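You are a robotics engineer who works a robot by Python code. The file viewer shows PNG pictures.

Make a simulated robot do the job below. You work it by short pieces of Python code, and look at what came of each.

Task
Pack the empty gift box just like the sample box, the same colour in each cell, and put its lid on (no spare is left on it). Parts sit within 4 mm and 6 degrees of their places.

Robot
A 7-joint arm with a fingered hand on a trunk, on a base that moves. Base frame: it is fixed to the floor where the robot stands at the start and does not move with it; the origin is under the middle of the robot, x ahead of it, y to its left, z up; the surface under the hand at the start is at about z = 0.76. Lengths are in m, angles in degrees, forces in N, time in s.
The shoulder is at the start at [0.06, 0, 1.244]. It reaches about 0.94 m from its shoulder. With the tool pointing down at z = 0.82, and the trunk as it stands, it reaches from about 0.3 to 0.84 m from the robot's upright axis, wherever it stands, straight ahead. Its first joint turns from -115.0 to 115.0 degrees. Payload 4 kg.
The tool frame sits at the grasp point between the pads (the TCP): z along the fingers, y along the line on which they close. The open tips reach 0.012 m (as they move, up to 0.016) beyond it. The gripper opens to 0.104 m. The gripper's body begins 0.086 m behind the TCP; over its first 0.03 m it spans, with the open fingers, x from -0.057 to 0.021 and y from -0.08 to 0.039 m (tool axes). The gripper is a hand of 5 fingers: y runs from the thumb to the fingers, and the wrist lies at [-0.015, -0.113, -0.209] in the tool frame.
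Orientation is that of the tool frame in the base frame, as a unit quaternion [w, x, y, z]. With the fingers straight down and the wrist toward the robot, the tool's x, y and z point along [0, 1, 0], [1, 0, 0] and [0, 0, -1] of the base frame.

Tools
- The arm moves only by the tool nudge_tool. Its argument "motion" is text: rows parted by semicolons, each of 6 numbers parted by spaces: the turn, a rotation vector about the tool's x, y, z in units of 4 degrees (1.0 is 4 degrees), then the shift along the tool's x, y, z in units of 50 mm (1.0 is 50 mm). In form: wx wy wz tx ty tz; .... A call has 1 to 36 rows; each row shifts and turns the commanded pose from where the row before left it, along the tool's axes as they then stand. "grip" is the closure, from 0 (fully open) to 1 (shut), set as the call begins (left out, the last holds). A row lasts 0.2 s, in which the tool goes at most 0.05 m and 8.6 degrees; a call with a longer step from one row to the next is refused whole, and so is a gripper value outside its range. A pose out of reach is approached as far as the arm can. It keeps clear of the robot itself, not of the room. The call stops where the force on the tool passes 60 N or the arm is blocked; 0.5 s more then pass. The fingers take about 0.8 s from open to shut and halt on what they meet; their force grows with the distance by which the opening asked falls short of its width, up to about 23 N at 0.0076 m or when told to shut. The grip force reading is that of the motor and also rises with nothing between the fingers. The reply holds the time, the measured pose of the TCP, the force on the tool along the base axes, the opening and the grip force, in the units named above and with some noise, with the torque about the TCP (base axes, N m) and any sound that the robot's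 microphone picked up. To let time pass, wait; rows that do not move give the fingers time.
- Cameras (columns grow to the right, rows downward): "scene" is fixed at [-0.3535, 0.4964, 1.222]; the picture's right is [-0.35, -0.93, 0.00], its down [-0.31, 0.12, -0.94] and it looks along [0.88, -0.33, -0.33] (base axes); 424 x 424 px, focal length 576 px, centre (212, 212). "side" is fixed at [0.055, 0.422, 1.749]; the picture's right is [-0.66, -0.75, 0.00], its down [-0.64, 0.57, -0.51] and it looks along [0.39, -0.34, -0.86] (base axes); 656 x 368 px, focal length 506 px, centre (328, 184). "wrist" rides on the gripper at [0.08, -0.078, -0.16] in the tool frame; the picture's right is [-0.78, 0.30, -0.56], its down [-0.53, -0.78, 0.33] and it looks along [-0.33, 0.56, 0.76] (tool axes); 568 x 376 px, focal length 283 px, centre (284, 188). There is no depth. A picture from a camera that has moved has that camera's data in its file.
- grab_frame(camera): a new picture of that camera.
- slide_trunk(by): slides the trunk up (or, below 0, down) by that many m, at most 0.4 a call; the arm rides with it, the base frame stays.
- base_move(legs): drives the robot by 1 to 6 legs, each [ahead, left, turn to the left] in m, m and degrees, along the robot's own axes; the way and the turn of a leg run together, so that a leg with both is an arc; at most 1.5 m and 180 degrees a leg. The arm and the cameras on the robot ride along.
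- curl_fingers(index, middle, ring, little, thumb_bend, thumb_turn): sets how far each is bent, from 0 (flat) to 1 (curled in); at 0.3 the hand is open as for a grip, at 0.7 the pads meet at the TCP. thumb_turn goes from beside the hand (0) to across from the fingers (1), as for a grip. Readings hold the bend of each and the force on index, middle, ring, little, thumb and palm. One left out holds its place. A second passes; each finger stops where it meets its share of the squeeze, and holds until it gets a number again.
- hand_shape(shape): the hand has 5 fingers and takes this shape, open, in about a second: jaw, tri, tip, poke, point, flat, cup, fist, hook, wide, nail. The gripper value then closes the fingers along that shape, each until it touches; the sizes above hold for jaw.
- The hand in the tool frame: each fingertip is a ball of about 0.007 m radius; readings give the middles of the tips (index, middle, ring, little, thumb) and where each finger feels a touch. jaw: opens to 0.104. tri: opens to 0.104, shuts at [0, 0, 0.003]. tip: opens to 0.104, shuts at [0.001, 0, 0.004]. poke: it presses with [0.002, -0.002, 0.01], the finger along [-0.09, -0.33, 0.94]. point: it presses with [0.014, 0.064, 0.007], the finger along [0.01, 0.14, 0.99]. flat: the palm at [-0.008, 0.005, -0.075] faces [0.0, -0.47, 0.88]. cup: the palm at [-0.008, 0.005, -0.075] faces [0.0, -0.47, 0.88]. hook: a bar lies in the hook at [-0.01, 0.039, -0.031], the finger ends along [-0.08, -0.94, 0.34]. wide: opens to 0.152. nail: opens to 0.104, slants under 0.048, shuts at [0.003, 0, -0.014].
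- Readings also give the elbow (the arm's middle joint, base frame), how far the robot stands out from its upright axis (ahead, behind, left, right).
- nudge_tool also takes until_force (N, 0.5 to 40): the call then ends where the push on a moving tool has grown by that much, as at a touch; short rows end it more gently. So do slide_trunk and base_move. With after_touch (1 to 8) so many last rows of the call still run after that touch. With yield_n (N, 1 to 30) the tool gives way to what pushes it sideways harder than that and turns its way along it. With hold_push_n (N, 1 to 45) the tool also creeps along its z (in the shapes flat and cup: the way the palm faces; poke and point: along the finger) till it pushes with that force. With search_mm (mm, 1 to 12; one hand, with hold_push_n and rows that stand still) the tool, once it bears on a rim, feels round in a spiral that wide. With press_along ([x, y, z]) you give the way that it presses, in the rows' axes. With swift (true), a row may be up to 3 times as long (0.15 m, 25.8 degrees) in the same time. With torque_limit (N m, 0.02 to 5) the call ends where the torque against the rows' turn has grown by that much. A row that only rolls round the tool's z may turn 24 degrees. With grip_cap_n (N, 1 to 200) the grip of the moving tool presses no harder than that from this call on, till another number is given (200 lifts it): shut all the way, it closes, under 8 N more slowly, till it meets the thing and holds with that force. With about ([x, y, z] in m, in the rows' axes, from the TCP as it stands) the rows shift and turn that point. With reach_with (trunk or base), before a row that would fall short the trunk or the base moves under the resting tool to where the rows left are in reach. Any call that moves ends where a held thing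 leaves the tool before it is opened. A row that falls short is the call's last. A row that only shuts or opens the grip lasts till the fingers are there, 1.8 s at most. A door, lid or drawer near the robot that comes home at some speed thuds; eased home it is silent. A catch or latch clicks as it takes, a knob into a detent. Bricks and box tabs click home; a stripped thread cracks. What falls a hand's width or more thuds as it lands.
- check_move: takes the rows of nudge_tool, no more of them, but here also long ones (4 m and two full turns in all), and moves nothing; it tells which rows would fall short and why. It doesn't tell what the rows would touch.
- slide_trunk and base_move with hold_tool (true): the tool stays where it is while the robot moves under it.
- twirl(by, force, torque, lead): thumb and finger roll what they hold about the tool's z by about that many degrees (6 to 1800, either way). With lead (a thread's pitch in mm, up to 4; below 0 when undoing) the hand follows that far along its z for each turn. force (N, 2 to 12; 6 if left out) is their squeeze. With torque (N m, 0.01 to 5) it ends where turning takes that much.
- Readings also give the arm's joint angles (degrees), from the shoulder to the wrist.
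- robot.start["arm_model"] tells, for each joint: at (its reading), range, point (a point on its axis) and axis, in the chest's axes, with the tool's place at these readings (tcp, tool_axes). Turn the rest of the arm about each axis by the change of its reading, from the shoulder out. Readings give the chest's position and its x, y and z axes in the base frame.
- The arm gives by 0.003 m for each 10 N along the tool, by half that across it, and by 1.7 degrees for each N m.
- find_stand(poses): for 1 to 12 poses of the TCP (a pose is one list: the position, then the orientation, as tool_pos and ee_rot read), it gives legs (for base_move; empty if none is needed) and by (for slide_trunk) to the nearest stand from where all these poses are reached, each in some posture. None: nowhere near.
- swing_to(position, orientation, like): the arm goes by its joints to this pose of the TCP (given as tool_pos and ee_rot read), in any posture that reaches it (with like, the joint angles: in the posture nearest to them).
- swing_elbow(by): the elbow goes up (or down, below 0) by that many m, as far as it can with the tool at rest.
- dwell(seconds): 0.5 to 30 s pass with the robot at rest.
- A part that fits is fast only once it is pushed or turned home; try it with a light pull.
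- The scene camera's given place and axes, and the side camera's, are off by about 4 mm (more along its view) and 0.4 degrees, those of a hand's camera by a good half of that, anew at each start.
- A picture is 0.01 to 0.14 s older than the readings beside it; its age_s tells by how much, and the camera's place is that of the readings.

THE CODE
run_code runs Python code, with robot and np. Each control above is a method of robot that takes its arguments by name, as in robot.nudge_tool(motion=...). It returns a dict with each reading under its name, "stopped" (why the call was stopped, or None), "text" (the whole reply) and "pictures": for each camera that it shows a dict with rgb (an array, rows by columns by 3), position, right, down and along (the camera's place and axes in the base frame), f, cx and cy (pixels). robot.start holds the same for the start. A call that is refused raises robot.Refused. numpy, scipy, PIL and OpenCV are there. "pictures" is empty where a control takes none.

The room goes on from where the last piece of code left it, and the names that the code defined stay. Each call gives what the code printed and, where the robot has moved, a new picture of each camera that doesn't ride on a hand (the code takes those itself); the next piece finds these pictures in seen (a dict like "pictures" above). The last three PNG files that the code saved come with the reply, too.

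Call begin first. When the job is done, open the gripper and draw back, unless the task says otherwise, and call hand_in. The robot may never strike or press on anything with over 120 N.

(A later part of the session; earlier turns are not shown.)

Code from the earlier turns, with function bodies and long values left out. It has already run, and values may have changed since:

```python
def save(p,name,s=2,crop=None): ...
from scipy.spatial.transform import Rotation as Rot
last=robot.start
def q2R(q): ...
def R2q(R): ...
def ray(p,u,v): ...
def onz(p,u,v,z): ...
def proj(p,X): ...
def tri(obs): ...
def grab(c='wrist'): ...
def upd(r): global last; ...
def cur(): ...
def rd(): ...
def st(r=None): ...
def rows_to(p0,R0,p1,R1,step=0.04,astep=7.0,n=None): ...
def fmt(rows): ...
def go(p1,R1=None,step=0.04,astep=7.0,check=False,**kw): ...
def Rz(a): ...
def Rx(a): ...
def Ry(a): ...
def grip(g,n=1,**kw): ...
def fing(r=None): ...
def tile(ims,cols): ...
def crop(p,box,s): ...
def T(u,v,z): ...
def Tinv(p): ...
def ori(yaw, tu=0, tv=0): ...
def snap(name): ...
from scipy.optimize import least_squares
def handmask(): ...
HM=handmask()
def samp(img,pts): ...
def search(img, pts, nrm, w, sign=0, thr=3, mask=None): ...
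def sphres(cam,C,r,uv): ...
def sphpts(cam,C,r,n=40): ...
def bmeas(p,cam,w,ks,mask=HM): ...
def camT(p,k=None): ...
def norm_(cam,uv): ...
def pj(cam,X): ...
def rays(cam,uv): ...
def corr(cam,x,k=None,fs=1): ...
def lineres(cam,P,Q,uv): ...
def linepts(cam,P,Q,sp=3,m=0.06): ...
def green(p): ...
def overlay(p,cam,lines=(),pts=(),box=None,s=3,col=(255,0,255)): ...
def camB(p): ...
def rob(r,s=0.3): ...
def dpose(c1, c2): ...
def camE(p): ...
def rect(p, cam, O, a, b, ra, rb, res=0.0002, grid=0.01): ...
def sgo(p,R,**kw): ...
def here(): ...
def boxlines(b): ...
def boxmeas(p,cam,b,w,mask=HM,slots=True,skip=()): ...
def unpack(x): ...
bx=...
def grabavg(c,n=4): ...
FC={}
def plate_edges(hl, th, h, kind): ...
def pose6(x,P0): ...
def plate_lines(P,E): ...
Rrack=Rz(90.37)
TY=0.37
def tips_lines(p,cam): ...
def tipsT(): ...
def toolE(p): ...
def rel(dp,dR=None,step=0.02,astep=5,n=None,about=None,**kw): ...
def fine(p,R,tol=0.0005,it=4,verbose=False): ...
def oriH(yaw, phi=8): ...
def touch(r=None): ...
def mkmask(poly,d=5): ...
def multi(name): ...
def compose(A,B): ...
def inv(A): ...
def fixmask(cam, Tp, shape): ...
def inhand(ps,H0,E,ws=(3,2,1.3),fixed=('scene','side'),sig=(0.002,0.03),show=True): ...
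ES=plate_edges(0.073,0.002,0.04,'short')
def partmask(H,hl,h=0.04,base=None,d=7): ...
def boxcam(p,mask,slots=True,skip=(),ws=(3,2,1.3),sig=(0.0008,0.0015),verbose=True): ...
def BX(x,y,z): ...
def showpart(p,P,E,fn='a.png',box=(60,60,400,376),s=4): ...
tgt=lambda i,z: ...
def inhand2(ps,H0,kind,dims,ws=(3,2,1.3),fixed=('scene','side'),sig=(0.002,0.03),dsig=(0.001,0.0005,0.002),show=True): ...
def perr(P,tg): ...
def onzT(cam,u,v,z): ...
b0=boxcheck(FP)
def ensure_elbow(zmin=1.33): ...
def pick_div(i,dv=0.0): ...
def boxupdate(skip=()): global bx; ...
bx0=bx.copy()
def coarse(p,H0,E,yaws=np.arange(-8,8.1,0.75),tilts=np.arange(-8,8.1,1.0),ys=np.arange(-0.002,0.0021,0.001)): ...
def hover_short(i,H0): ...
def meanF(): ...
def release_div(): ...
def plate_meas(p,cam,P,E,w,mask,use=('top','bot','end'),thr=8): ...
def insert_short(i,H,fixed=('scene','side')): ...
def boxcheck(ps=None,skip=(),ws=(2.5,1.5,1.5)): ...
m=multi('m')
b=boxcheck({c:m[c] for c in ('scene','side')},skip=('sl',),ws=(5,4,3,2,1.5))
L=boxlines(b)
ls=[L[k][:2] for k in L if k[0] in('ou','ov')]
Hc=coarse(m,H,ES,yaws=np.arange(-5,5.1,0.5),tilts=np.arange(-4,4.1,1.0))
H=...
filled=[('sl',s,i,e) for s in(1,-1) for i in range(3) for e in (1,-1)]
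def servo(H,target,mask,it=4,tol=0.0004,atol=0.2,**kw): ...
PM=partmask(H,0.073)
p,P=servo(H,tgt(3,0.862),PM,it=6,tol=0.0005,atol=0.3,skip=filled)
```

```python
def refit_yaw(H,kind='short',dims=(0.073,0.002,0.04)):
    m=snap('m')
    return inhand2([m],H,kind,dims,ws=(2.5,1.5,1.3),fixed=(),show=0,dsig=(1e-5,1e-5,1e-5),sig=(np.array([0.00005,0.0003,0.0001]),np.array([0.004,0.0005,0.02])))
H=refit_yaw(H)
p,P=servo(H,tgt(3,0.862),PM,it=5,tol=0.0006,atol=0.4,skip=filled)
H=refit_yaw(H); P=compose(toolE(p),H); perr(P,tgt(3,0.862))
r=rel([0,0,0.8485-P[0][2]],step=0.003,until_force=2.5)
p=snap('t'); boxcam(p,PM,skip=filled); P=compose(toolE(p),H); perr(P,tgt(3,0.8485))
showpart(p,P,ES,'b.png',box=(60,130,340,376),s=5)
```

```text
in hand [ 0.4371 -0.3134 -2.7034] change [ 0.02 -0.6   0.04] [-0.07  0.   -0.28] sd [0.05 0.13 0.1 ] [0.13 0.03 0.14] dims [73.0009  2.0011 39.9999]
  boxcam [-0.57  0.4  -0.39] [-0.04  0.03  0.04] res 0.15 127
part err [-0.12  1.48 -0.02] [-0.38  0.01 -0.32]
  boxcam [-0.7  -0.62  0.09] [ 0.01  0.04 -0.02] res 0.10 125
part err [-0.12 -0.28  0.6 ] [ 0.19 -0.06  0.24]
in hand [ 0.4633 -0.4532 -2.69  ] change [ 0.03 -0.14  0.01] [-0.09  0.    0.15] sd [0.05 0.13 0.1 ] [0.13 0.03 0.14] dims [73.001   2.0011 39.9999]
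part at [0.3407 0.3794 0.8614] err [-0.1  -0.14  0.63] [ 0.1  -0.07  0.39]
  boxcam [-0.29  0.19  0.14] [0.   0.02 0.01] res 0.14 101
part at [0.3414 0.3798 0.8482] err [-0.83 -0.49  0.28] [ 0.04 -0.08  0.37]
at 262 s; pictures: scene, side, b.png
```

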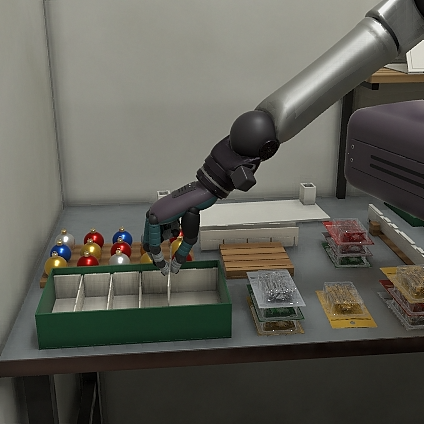

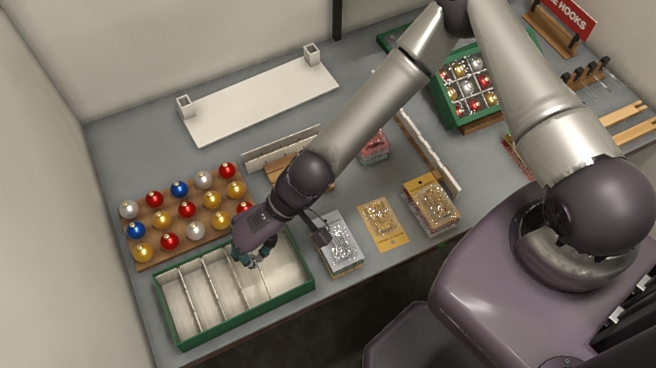

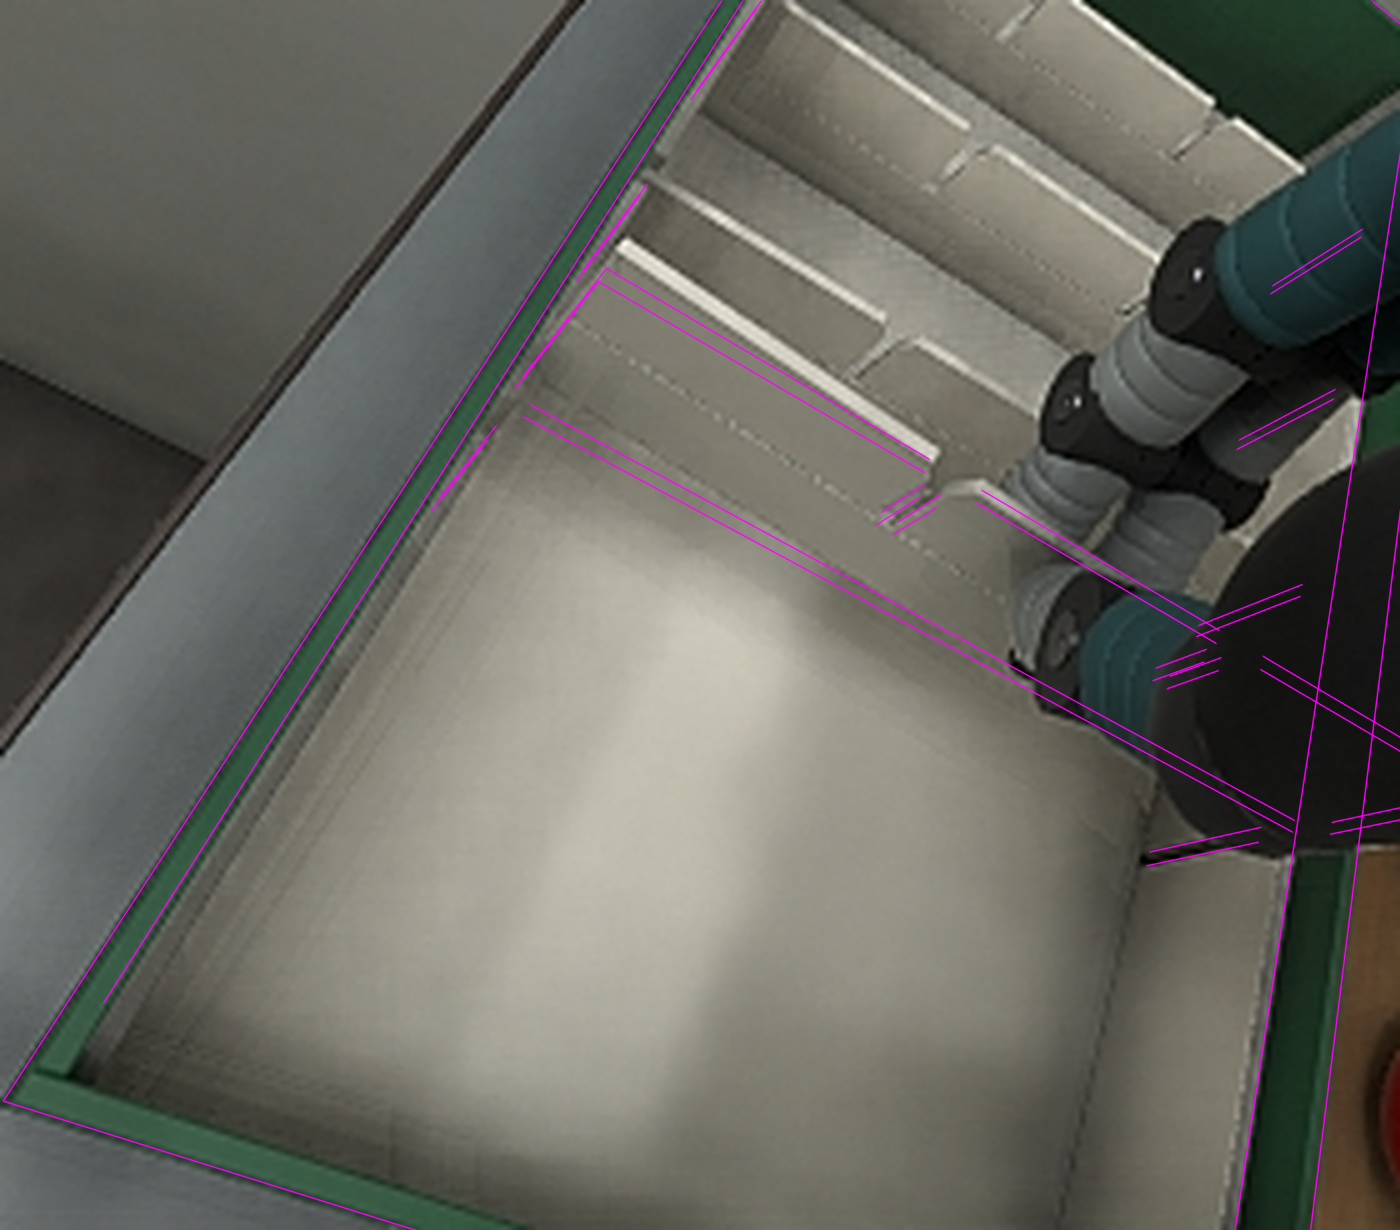

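```python
for k in range(4):
    upd(robot.dwell(seconds=1.0)); p=snap('t'); fing(); print(touch(),meanF(),last['torque'])
    Hc=coarse(p,H,ES,yaws=np.arange(-6,6.1,0.25),tilts=[0],ys=[-0.001,0,0.001])
m=multi('m'); boxcheck({c:m[c] for c in ('scene','side')},skip=('sl',),ws=(3,2,1.5))
tile([crop(m['scene'],(120,230,240,350),6),crop(m['side'],(210,215,330,335),6)],2).save('a.png')
```

```text
tri w 0.0002 gf 10.2 bend [0.7, 0.71, 1.0, 1.0, 0.7, 1.0] ff [3.3, 4.6, 0.1, 0.0, 7.9, 0.1] 
  tips [[0.0085, 0.0067, 0.0034], [-0.0076, 0.0045, 0.0036], [-0.0248, -0.0041, -0.0655], [-0.0374, -0.0064, -0.0691], [0.0, -0.0072, 0.0032]]
['touch: [[0.0078, 0.0012, 0.0026], [-0.0081, 0.0003, 0.0035], -, -, [-0.0001, -0.0013, 0.0028]]'] [-0.1, -0.23, 0.02] [-0.01, 0.0, 0.0]
coarse (np.float64(17.03436584241089), np.float64(3.0), 0, 0.001)
tri w 0.0002 gf 10.1 bend [0.7, 0.71, 1.0, 1.0, 0.7, 1.0] ff [3.3, 4.6, 0.0, 0.0, 7.9, 0.0] 
  tips [[0.0085, 0.0067, 0.0034], [-0.0076, 0.0045, 0.0036], [-0.0248, -0.0041, -0.0655], [-0.0374, -0.0064, -0.0691], [0.0, -0.0072, 0.0032]]
['touch: [[0.0081, 0.0016, 0.003], [-0.0085, 0.0005, 0.0035], -, -, [0.0001, -0.0015, 0.0028]]'] [0.05, 0.04, -0.64] [0.01, -0.01, -0.01]
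coarse (np.float64(16.814813346916086), np.float64(3.0), 0, 0.001)
tri w 0.0002 gf 9.9 bend [0.7, 0.71, 1.0, 1.0, 0.7, 1.0] ff [3.3, 4.6, 0.0, 0.0, 8.0, 0.1] 
  tips [[0.0085, 0.0067, 0.0034], [-0.0076, 0.0045, 0.0036], [-0.0248, -0.0041, -0.0655], [-0.0374, -0.0064, -0.0691], [0.0, -0.0072, 0.0032]]
['touch: [[0.0075, 0.0004, 0.0028], [-0.0081, -0.0002, 0.0031], -, -, [0.0005, -0.0018, 0.0032]]'] [-0.1, 0.23, -0.15] [0.0, 0.01, -0.02]
coarse (np.float64(16.898644175243657), np.float64(3.0), 0, 0.001)
tri w 0.0002 gf 10.1 bend [0.7, 0.71, 1.0, 1.0, 0.7, 1.0] ff [3.3, 4.6, 0.0, 0.0, 7.9, 0.0] 
  tips [[0.0085, 0.0067, 0.0034], [-0.0076, 0.0045, 0.0036], [-0.0248, -0.0041, -0.0655], [-0.0374, -0.0064, -0.0691], [0.0, -0.0072, 0.0032]]
['touch: [[0.008, 0.0006, 0.003], [-0.0083, 0.0001, 0.0028], -, -, [0.0002, -0.0016, 0.003]]'] [-0.06, -0.07, 0.14] [-0.01, 0.04, -0.01]
coarse (np.float64(16.01637820690515), np.float64(3.0), 0, 0.001)
box [0.3403 0.4334 0.9339] shift mm/deg [0.57 0.06 0.02] res 0.21
at 268 s; pictures: scene, side, a.png
```

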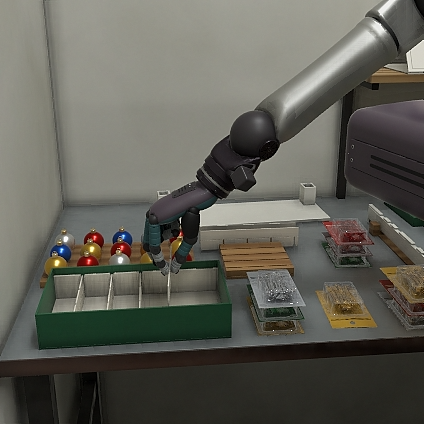

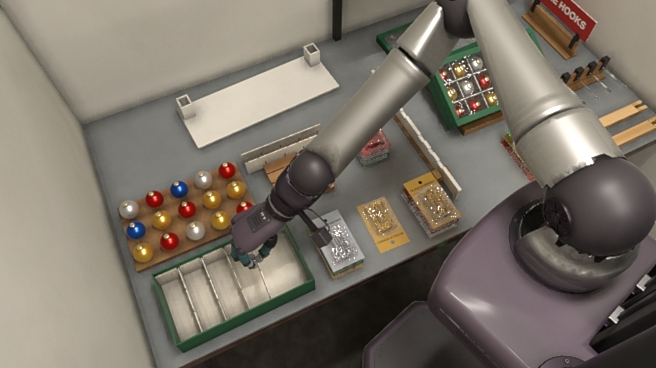

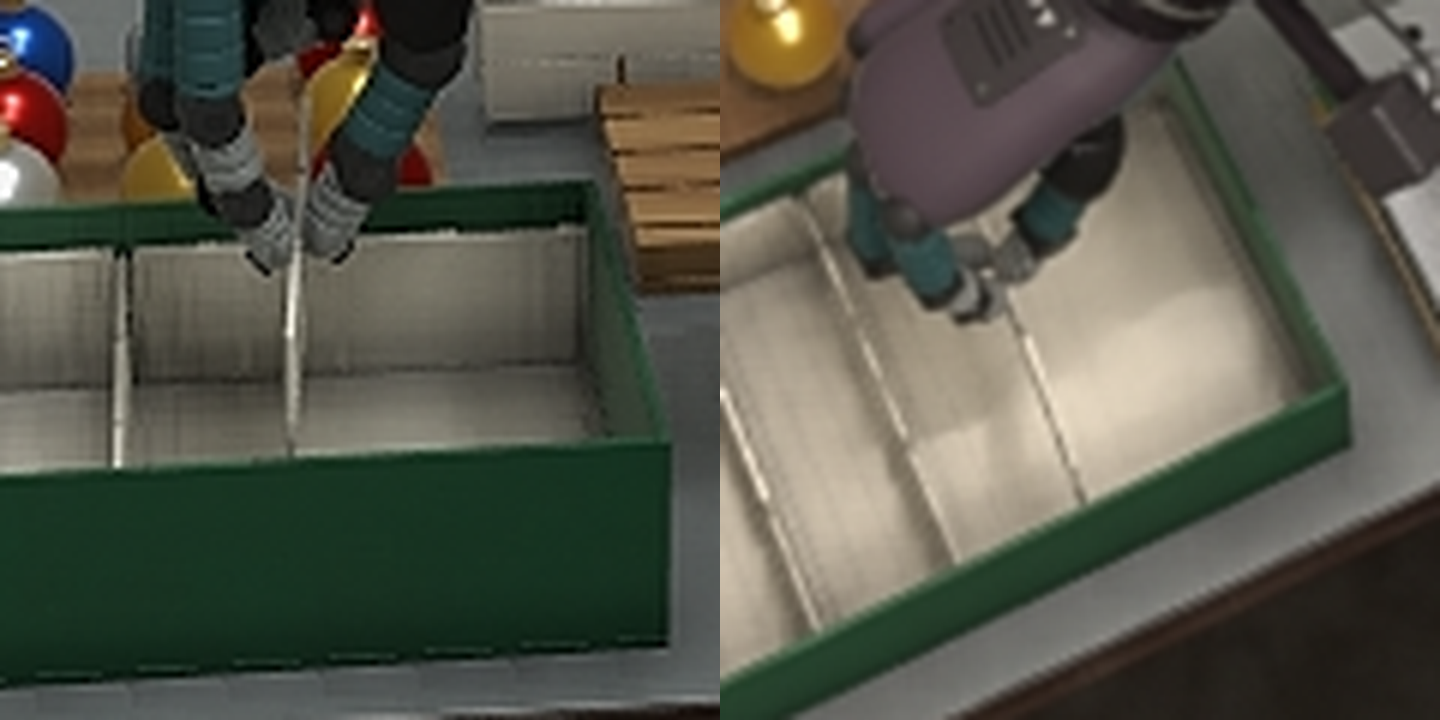

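```python
def boxupdate(m=None,skip=('sl',),ws=(3,2,1.5)):
    b=boxcheck(None if m is None else {c:m[c] for c in ('scene','side')},skip,ws); bx[:3]=b[:3]-(b0[:3]-bx0[:3])
boxupdate(m)
Hc=coarse(m,H,ES,yaws=np.arange(-6,6.1,0.25),tilts=[-2,-1,0,1,2],ys=[-0.001,0,0.001])
boxcam(m,partmask(Hc,0.073),skip=filled)
H=inhand2([m],Hc,'short',(0.073,0.002,0.040),ws=(2.5,1.5,1.3),fixed=(),show=2,dsig=(1e-5,1e-5,1e-5),sig=(np.array([0.0005,0.0005,0.0002]),np.array([0.01,0.002,0.02]))); print(H)
PM=partmask(H,0.073); P=compose(toolE(m),H); perr(P,tgt(3,0.8485))
showpart(m,P,ES,'b.png',box=(60,130,340,376),s=5)
```

```text
box [0.3403 0.4334 0.9339] shift mm/deg [0.57 0.06 0.02] res 0.21
coarse (np.float64(18.294865590401294), np.float64(4.25), -1, 0)
  boxcam [0.13 0.25 0.24] [-0.01 -0.01  0.01] res 0.13 99
in hand [ 0.6744 -0.0628 -2.7453] change [ 0.17  0.47 -0.06] [-0.39  0.02 -0.88] sd [0.1  0.18 0.19] [0.16 0.11 0.18] dims [73.0003  2.0008 39.9999]
0 w [('top', 37, -0.08), ('bot', 44, -0.05), ('slot', 4, 0.17), ('top', 37, 0.13), ('end', 13, 0.12), ('slot', 4, -0.45)]
(array([ 0.0007, -0.0001, -0.0027]), array([[ 0.9988,  0.0496,  0.0036],
       [ 0.0492, -0.9962,  0.0721],
       [ 0.0071, -0.0719, -0.9974]]))
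part at [0.3417 0.3802 0.8485] err [-0.34 -0.76  0.01] [-1.3  -0.38  3.73]
at 268 s; pictures: a.png, b.png
```

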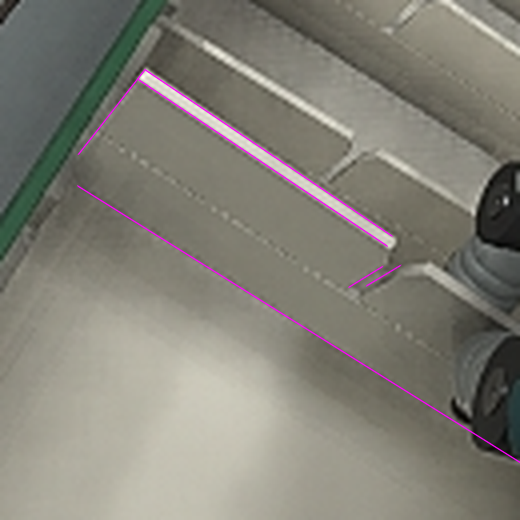

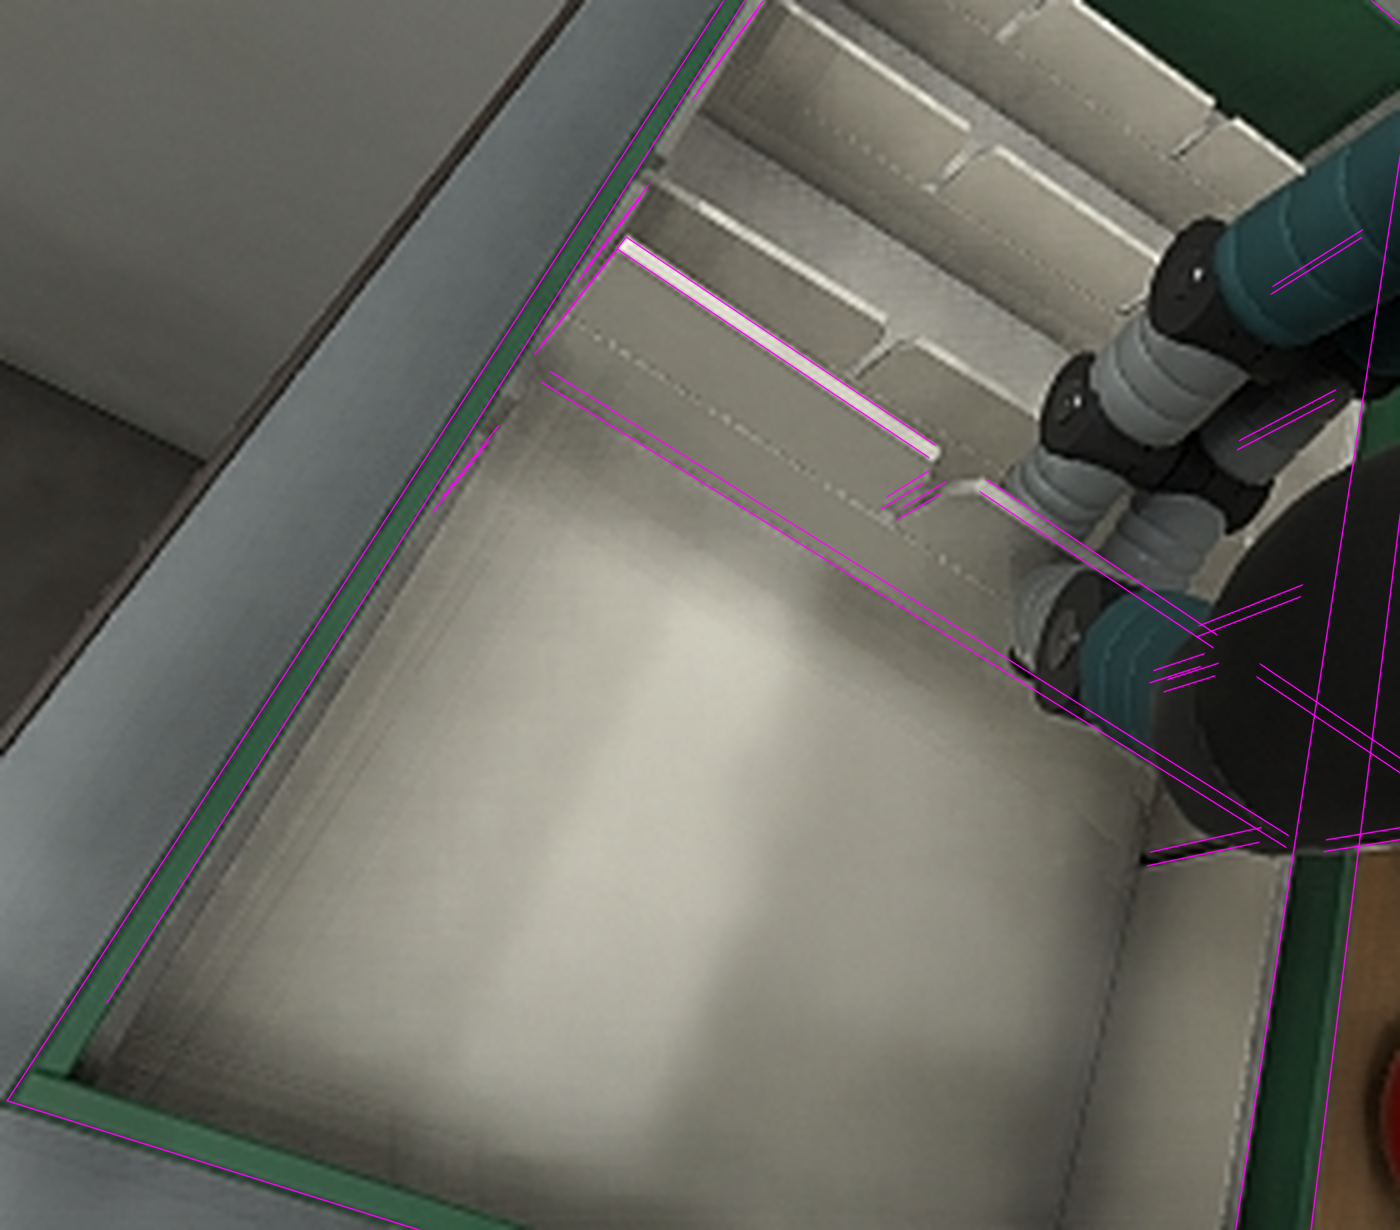

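```python
def tg2(i,z,du=-0.0003): return (BX(du,bx[10]-0.048*i,z),Rz(bx[2]+180))
Tp=toolE(m); T1=compose(tg2(3,0.8485),inv(H)); rel(T1[0]-Tp[0],T1[1]@Tp[1].T,astep=0.7)
def remeasure(H,i,z):
    m=multi('m'); boxupdate(m)
    Hc=coarse(m,H,ES,yaws=np.arange(-5,5.1,0.25),tilts=[0],ys=[0])
    boxcam(m,partmask(Hc,0.073),skip=filled)
    H=inhand2([m],Hc,'short',(0.073,0.002,0.040),ws=(2,1.5,1.3),fixed=(),show=0,dsig=(1e-5,1e-5,1e-5),sig=(np.array([0.0002,0.0004,0.0001]),np.array([0.005,0.001,0.02])))
    P=compose(toolE(m),H); perr(P,tg2(i,z)); showpart(m,P,ES,'b.png',box=(60,130,340,376),s=5)
    return m,H,P
m,H,P=remeasure(H,3,0.8485); fing()
crop(m['scene'],(120,230,240,350),7).save('a.png')
```

```text
box [0.3403 0.4334 0.886 ] shift mm/deg [-0.14 -0.07 -0.04] res 0.21
coarse (np.float64(20.53774818422179), np.float64(0.25), 0, 0)
  boxcam [ 0.32 -0.18  0.3 ] [-0.01 -0.01 -0.01] res 0.14 104
in hand [ 0.7769 -0.1746 -2.7413] change [ 0.1  -0.11  0.  ] [0.05 0.   0.09] sd [0.09 0.15 0.1 ] [0.14 0.06 0.16] dims [73.0002  2.0009 40.0001]
part at [0.3404 0.3797 0.849 ] err [ 0.57 -0.26 -0.47] [-0.06 -0.13  0.13]
tri w 0.0001 gf 10.0 bend [0.7, 0.71, 1.0, 1.0, 0.7, 1.0] ff [3.6, 4.4, 0.0, 0.0, 8.0, 0.0] 
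  tips [[0.0085, 0.0067, 0.0034], [-0.0097, 0.0054, 0.0031], [-0.0248, -0.0041, -0.0655], [-0.0374, -0.0064, -0.0691], [0.0, -0.0072, 0.0032]]
at 271 s; pictures: scene, side, b.png, a.png
```

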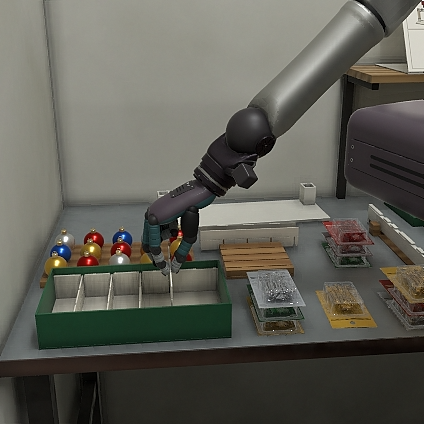

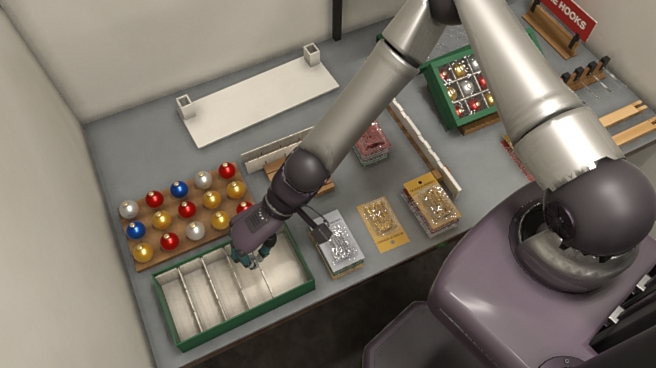

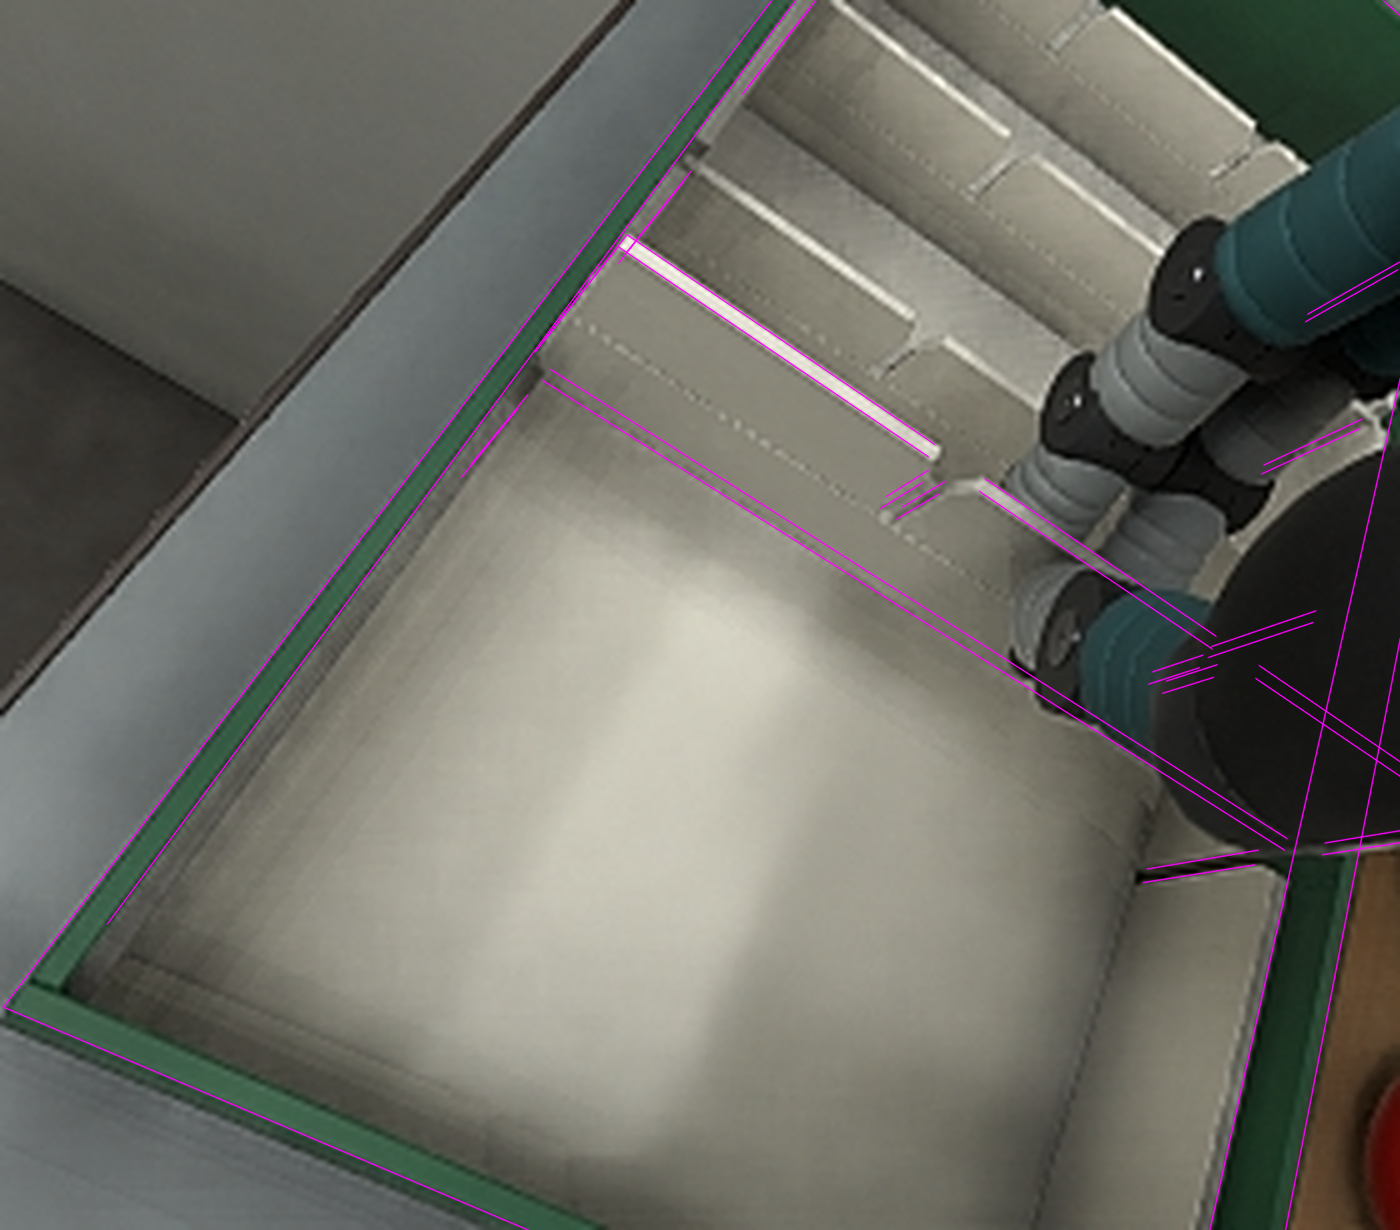

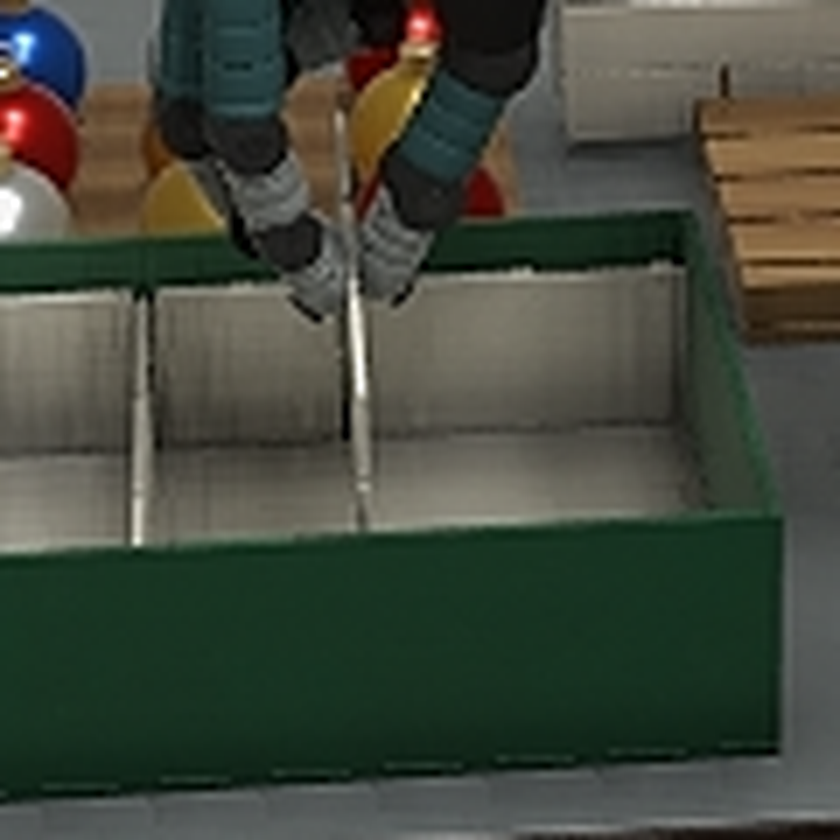

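```python
r=rel([0,0,-0.016],step=0.003,until_force=3); here()
m,H,P=remeasure(H,3,0.833)
if not r['stopped']:
    r=rel([0,0,0.800-P[0][2]],step=0.003,until_force=4); here()
    m,H,P=remeasure(H,3,0.8035); print(meanF())
```

```text
at [0.3408 0.3795 0.8298] yaw,tv,tu [93.7  0.7  4.2] J [19.2, 85.3, 47.8, 102.5, -120.5, 7.4, 29.3] elb [ 0.41 -0.01  1.27] F [-0.8, -0.5, 1.1] w 0.0001 gf 10.0 
box [0.3399 0.4334 0.7802] shift mm/deg [-0.5  -0.06 -0.1 ] res 0.23
coarse (np.float64(19.78294450997477), np.float64(0.25), 0, 0)
  boxcam [-0.04 -0.28  0.43] [ 0.01  0.01 -0.02] res 0.13 90
in hand [ 0.7311 -0.1663 -2.7684] change [-0.05  0.   -0.03] [-0.09  0.01 -0.02] sd [0.11 0.14 0.1 ] [0.14 0.06 0.15] dims [73.0008  2.0013 39.9999]
part at [0.3408 0.3795 0.8325] err [-0.33 -0.08  0.46] [-0.12 -0.26  0.22]
STOPPED stopped in row 11: the force on the tool changed by as much as was asked; the commanded pose now lies on the row's line, as far along as the tool got
at [0.3417 0.3798 0.7996] yaw,tv,tu [94.   0.6  4.2] J [19.6, 90.8, 47.8, 99.3, -123.0, 8.2, 27.5] elb [ 0.41 -0.01  1.23] F [0.4, 0.3, 0.8] w 0.0001 gf 10.0 stopped in row 11: the force on the tool changed by as much as was asked; the commanded pose now lies on the row's line, as far along as the tool got
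box [0.3398 0.4336 0.8552] shift mm/deg [-0.26  0.18  0.09] res 0.19
coarse (np.float64(21.407944141744604), np.float64(-0.75), 0, 0)
  boxcam [-0.05  0.07  0.12] [ 0.02  0.01 -0.01] res 0.10 92
in hand [ 1.1323 -0.2021 -2.7779] change [ 0.4  -0.03 -0.01] [0.1  0.01 0.19] sd [0.13 0.13 0.1 ] [0.13 0.06 0.14] dims [73.0014  1.9997 40.0001]
part at [0.34   0.3796 0.8028] err [0.4  0.11 0.66] [-0.04 -0.17 -0.26]
[0.29, 0.04, 0.65]
at 276 s; pictures: scene, side, b.png
```

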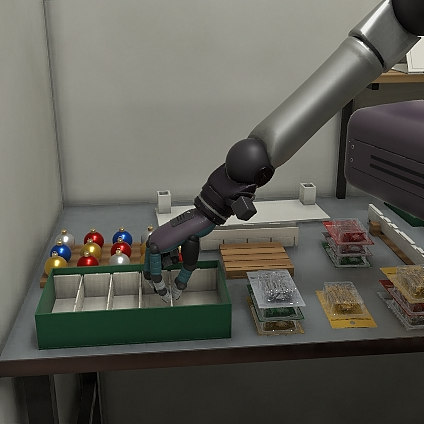

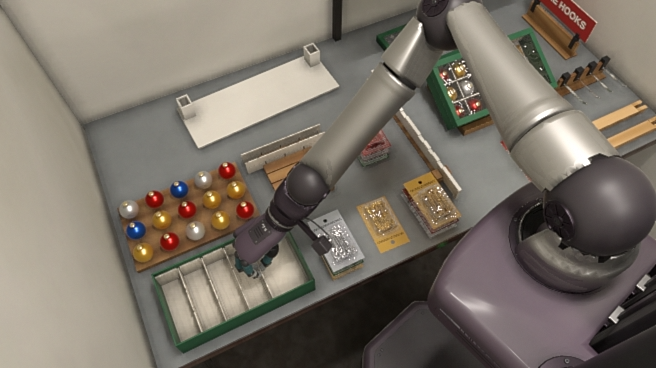

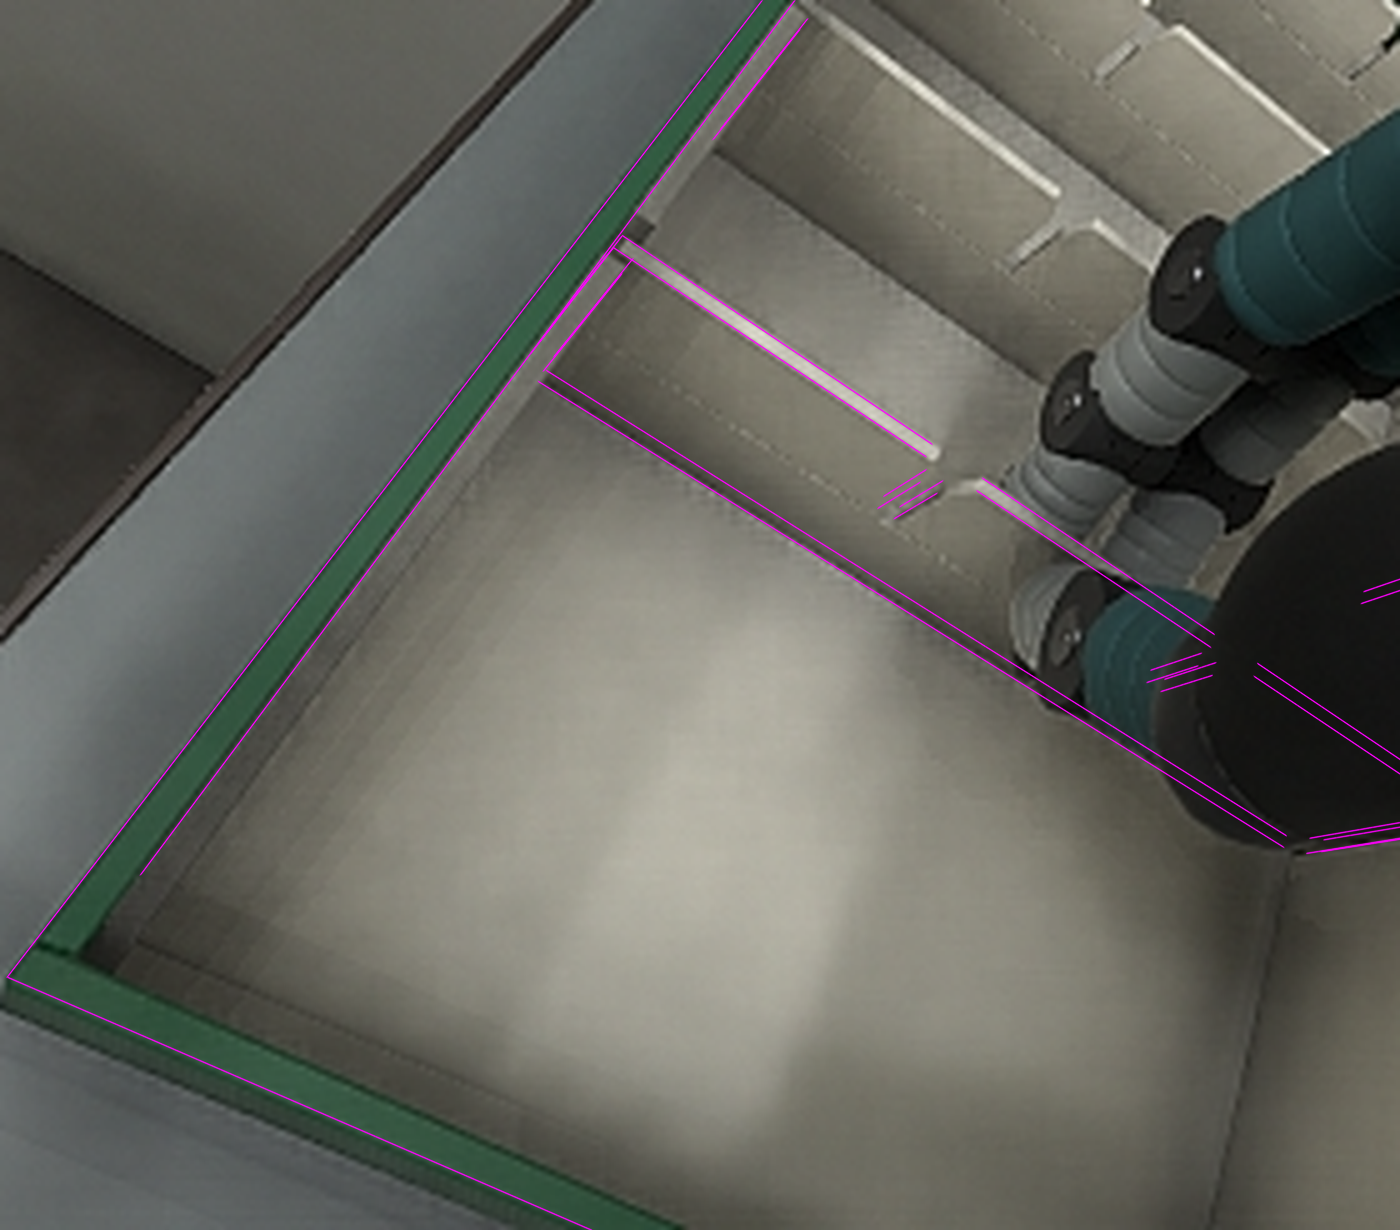

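```python
release_div()
filled=[('sl',s,i,e) for s in(1,-1) for i in range(4) for e in (1,-1)]
sgo((0.40,0.40,0.88),ori(90)); v1=snap('v1')
sgo((0.42,0.46,0.88),ori(90)); v2=snap('v2')
sgo((0.38,0.42,0.89),ori(45)); ensure_elbow(1.35)
sgo((0.37,0.40,0.87),ori(0)); v3=snap('v3'); here()
m=multi('m'); boxupdate(m)
ims=[]
for p in (v1,v2,v3):
    boxcam(p,HM,skip=filled)
    ims.append(rect(p,p['cam'],BX(0,0,0.8032),Rz(bx[2])@[0,-1,0],Rz(bx[2])@[1,0,0],(-0.145,0.08),(-0.08,0.08),res=0.0003))
tile(ims,2).save('a.png')
```

```text
at [0.3703 0.4017 0.8722] yaw,tv,tu [ 0.2 -0.2 -0.3] J [-12.0, 74.0, 42.9, 100.4, -114.5, 65.3, 137.9] elb [0.35 0.17 1.34] F [0.0, -0.3, 0.7] w 0.0108 gf 0.0 
box [0.3394 0.4335 0.6943] shift mm/deg [-0.54 -0.16 -0.15] res 0.24
  boxcam [-0.79 -0.2   0.59] [-0.02 -0.03 -0.2 ] res 0.12 453
  boxcam [ 0.14 -0.   -0.17] [ 0.02 -0.01 -0.22] res 0.11 437
  boxcam [ 0.45 -0.91 -0.5 ] [ 0.01 -0.   -0.11] res 0.09 238
at 291 s; pictures: scene, side, a.png
```

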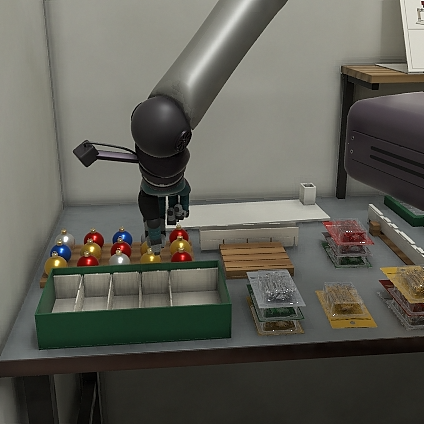

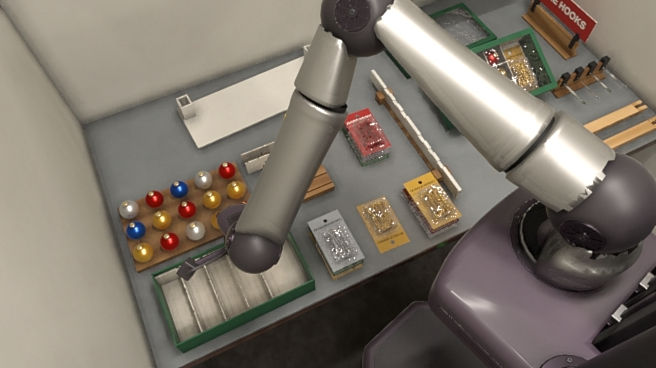

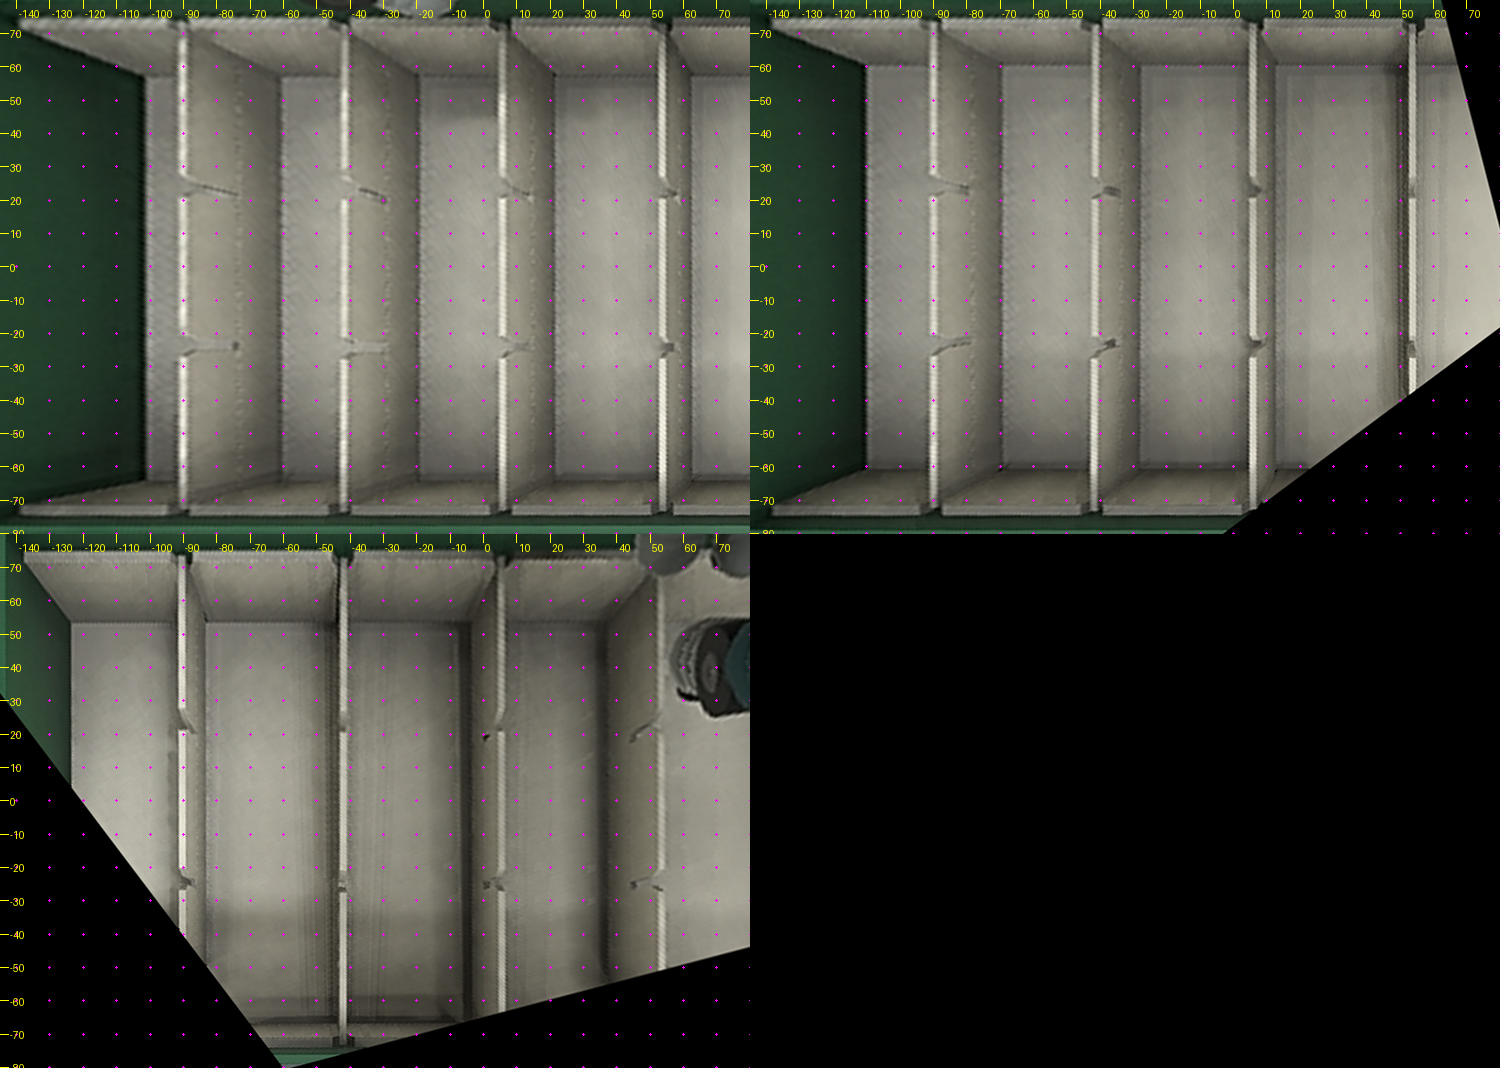

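```python
def boxfit(ps,masks=None,skip=()):
    x=np.r_[bx[:3],np.zeros(6*len(ps))]; c0=[camE(p) for p in ps]
    for w in (3,2,1.3):
        b=np.r_[x[:3],bx[3:]]
        Ms=[boxmeas(p,corr(c0[k],x[3+6*k:9+6*k]),b,w,HM if masks is None else masks[k],True,skip) for k,p in enumerate(ps)]
        def f(x):
            L=boxlines(np.r_[x[:3],bx[3:]]); out=[]
            for k in range(len(ps)):
                d=x[3+6*k:9+6*k]; cam=corr(c0[k],d)
                out+=[rob(lineres(cam,L[j][0],L[j][1],uv))/0.8 for j,uv in Ms[k]]+[d[:3]/0.0006,d[3:]/0.001]
            return np.concatenate(out)
        s=least_squares(f,x,x_scale='jac'); x=s.x
    print('boxfit',x[:3],'shift',((x[:3]-bx[:3])*[1000,1000,1]).round(2)); return x[:3]
bx[:3]=boxfit([v1,v2,v3],skip=filled)
bref=boxcheck({c:m[c] for c in ('scene','side')},('sl',),(3,2,1.5))[:3]-bx[:3]
def boxupdate(m=None,skip=('sl',),ws=(3,2,1.5),thr=True):
    b=boxcheck(None if m is None else {c:m[c] for c in ('scene','side')},skip,ws)[:3]-bref; d=b-bx[:3]
    if np.abs(d*[1000,1000,3]).max()>0.7: bx[:3]=b; print('box pose updated',d)
def pick_div(i,dv=0.0):
    u=0.4715+0.02795*i; v=0.2168+dv
    ensure_elbow(1.36)
    sgo((u-0.001,v,0.88),oriH(TY,8)); ensure_elbow(1.35); here()
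    grip(0.935,3,grip_cap_n=10)
    sgo((u-0.001,v,0.825),oriH(TY,8),step=0.02)
    q=fine((u-0.0012,v,0.820),oriH(TY,8),tol=0.0007,it=3)
    z=toolE(q)[0][2]
    r=rel([0,0,0.8035-z],step=0.004,until_force=3); here()
    if r['stopped']: fing(); print(touch()); raise Exception('touch')
    q=snap('t'); tp=toolE(q)[0]
    rel([u-0.0003-tp[0],0,0.8033-tp[2]],Ry(3),astep=1,until_force=3)
    grip(1.0,6,grip_cap_n=12); fing(); print(touch())
    q=snap('t'); Tp=toolE(q); print(Tp[0])
    H0=compose(inv(Tp),(np.array([u,0.2168,0.8058]),Rrack))
    H0[0][1]=-0.0003
    rel([0,0,0.02],step=0.003,until_force=5); rel([0,0,0.065],step=0.015); here(); fing()
    return H0
rel([0,0,0.03])
H0=pick_div(4,-0.0188); print(H0)
```

```text
boxfit [0.3394 0.434  0.9362] shift [-0.04  0.43  0.25]
box [0.3394 0.4335 0.6943] shift mm/deg [-0.09 -0.5  -0.24] res 0.24
at [0.5814 0.1984 0.8795] yaw,tv,tu [ 0.3 -8.   0.1] J [17.1, 68.7, 30.4, 100.3, -140.6, 44.2, 135.2] elb [0.38 0.01 1.37] F [-0.1, -0.4, 1.2] w 0.0108 gf 0.0 
fine err [0.36 0.4  1.27] [ 0.02 -0.1   0.08]
at [0.5831 0.198  0.8038] yaw,tv,tu [ 0.4 -7.9  0. ] J [16.1, 80.6, 28.8, 92.5, -147.9, 46.2, 138.3] elb [0.4  0.01 1.3 ] F [-0.6, -0.4, -0.1] w 0.008 gf 0.1 
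tri w 0.0001 gf 11.8 bend [0.7, 0.71, 1.0, 1.0, 0.69, 1.0] ff [5.1, 5.2, 0.0, 0.1, 9.8, 0.1] 
  tips [[0.0083, 0.0048, 0.0039], [-0.0087, 0.0052, 0.0028], [-0.0248, -0.0048, -0.0653], [-0.0369, -0.006, -0.0707], [-0.0009, -0.0069, 0.0022]]
['touch: [[0.009, 0.0001, 0.0039], [-0.0092, -0.0003, 0.0029], -, -, [-0.0002, -0.0016, 0.0019]]']
[0.5821 0.1979 0.804 ]
at [0.5833 0.1968 0.8874] yaw,tv,tu [ 0.3 -5.   0.1] J [17.3, 66.7, 30.7, 99.2, -134.3, 40.2, 129.9] elb [0.38 0.01 1.38] F [-0.1, -0.1, 0.5] w 0.0001 gf 11.6 
tri w 0.0001 gf 11.6 bend [0.7, 0.7, 1.0, 1.0, 0.7, 1.0] ff [5.0, 5.2, 0.1, 0.1, 10.1, 0.0] 
  tips [[0.0083, 0.0048, 0.0039], [-0.0082, 0.0046, 0.0046], [-0.0249, -0.0042, -0.0651], [-0.0372, -0.0045, -0.0706], [-0.0009, -0.0069, 0.0022]]
(array([ 0.0189, -0.0003, -0.0016]), array([[ 1.    , -0.0022,  0.0017],
       [-0.0024, -0.9962,  0.0872],
       [ 0.0015, -0.0872, -0.9962]]))
at 309 s; pictures: scene, side
```

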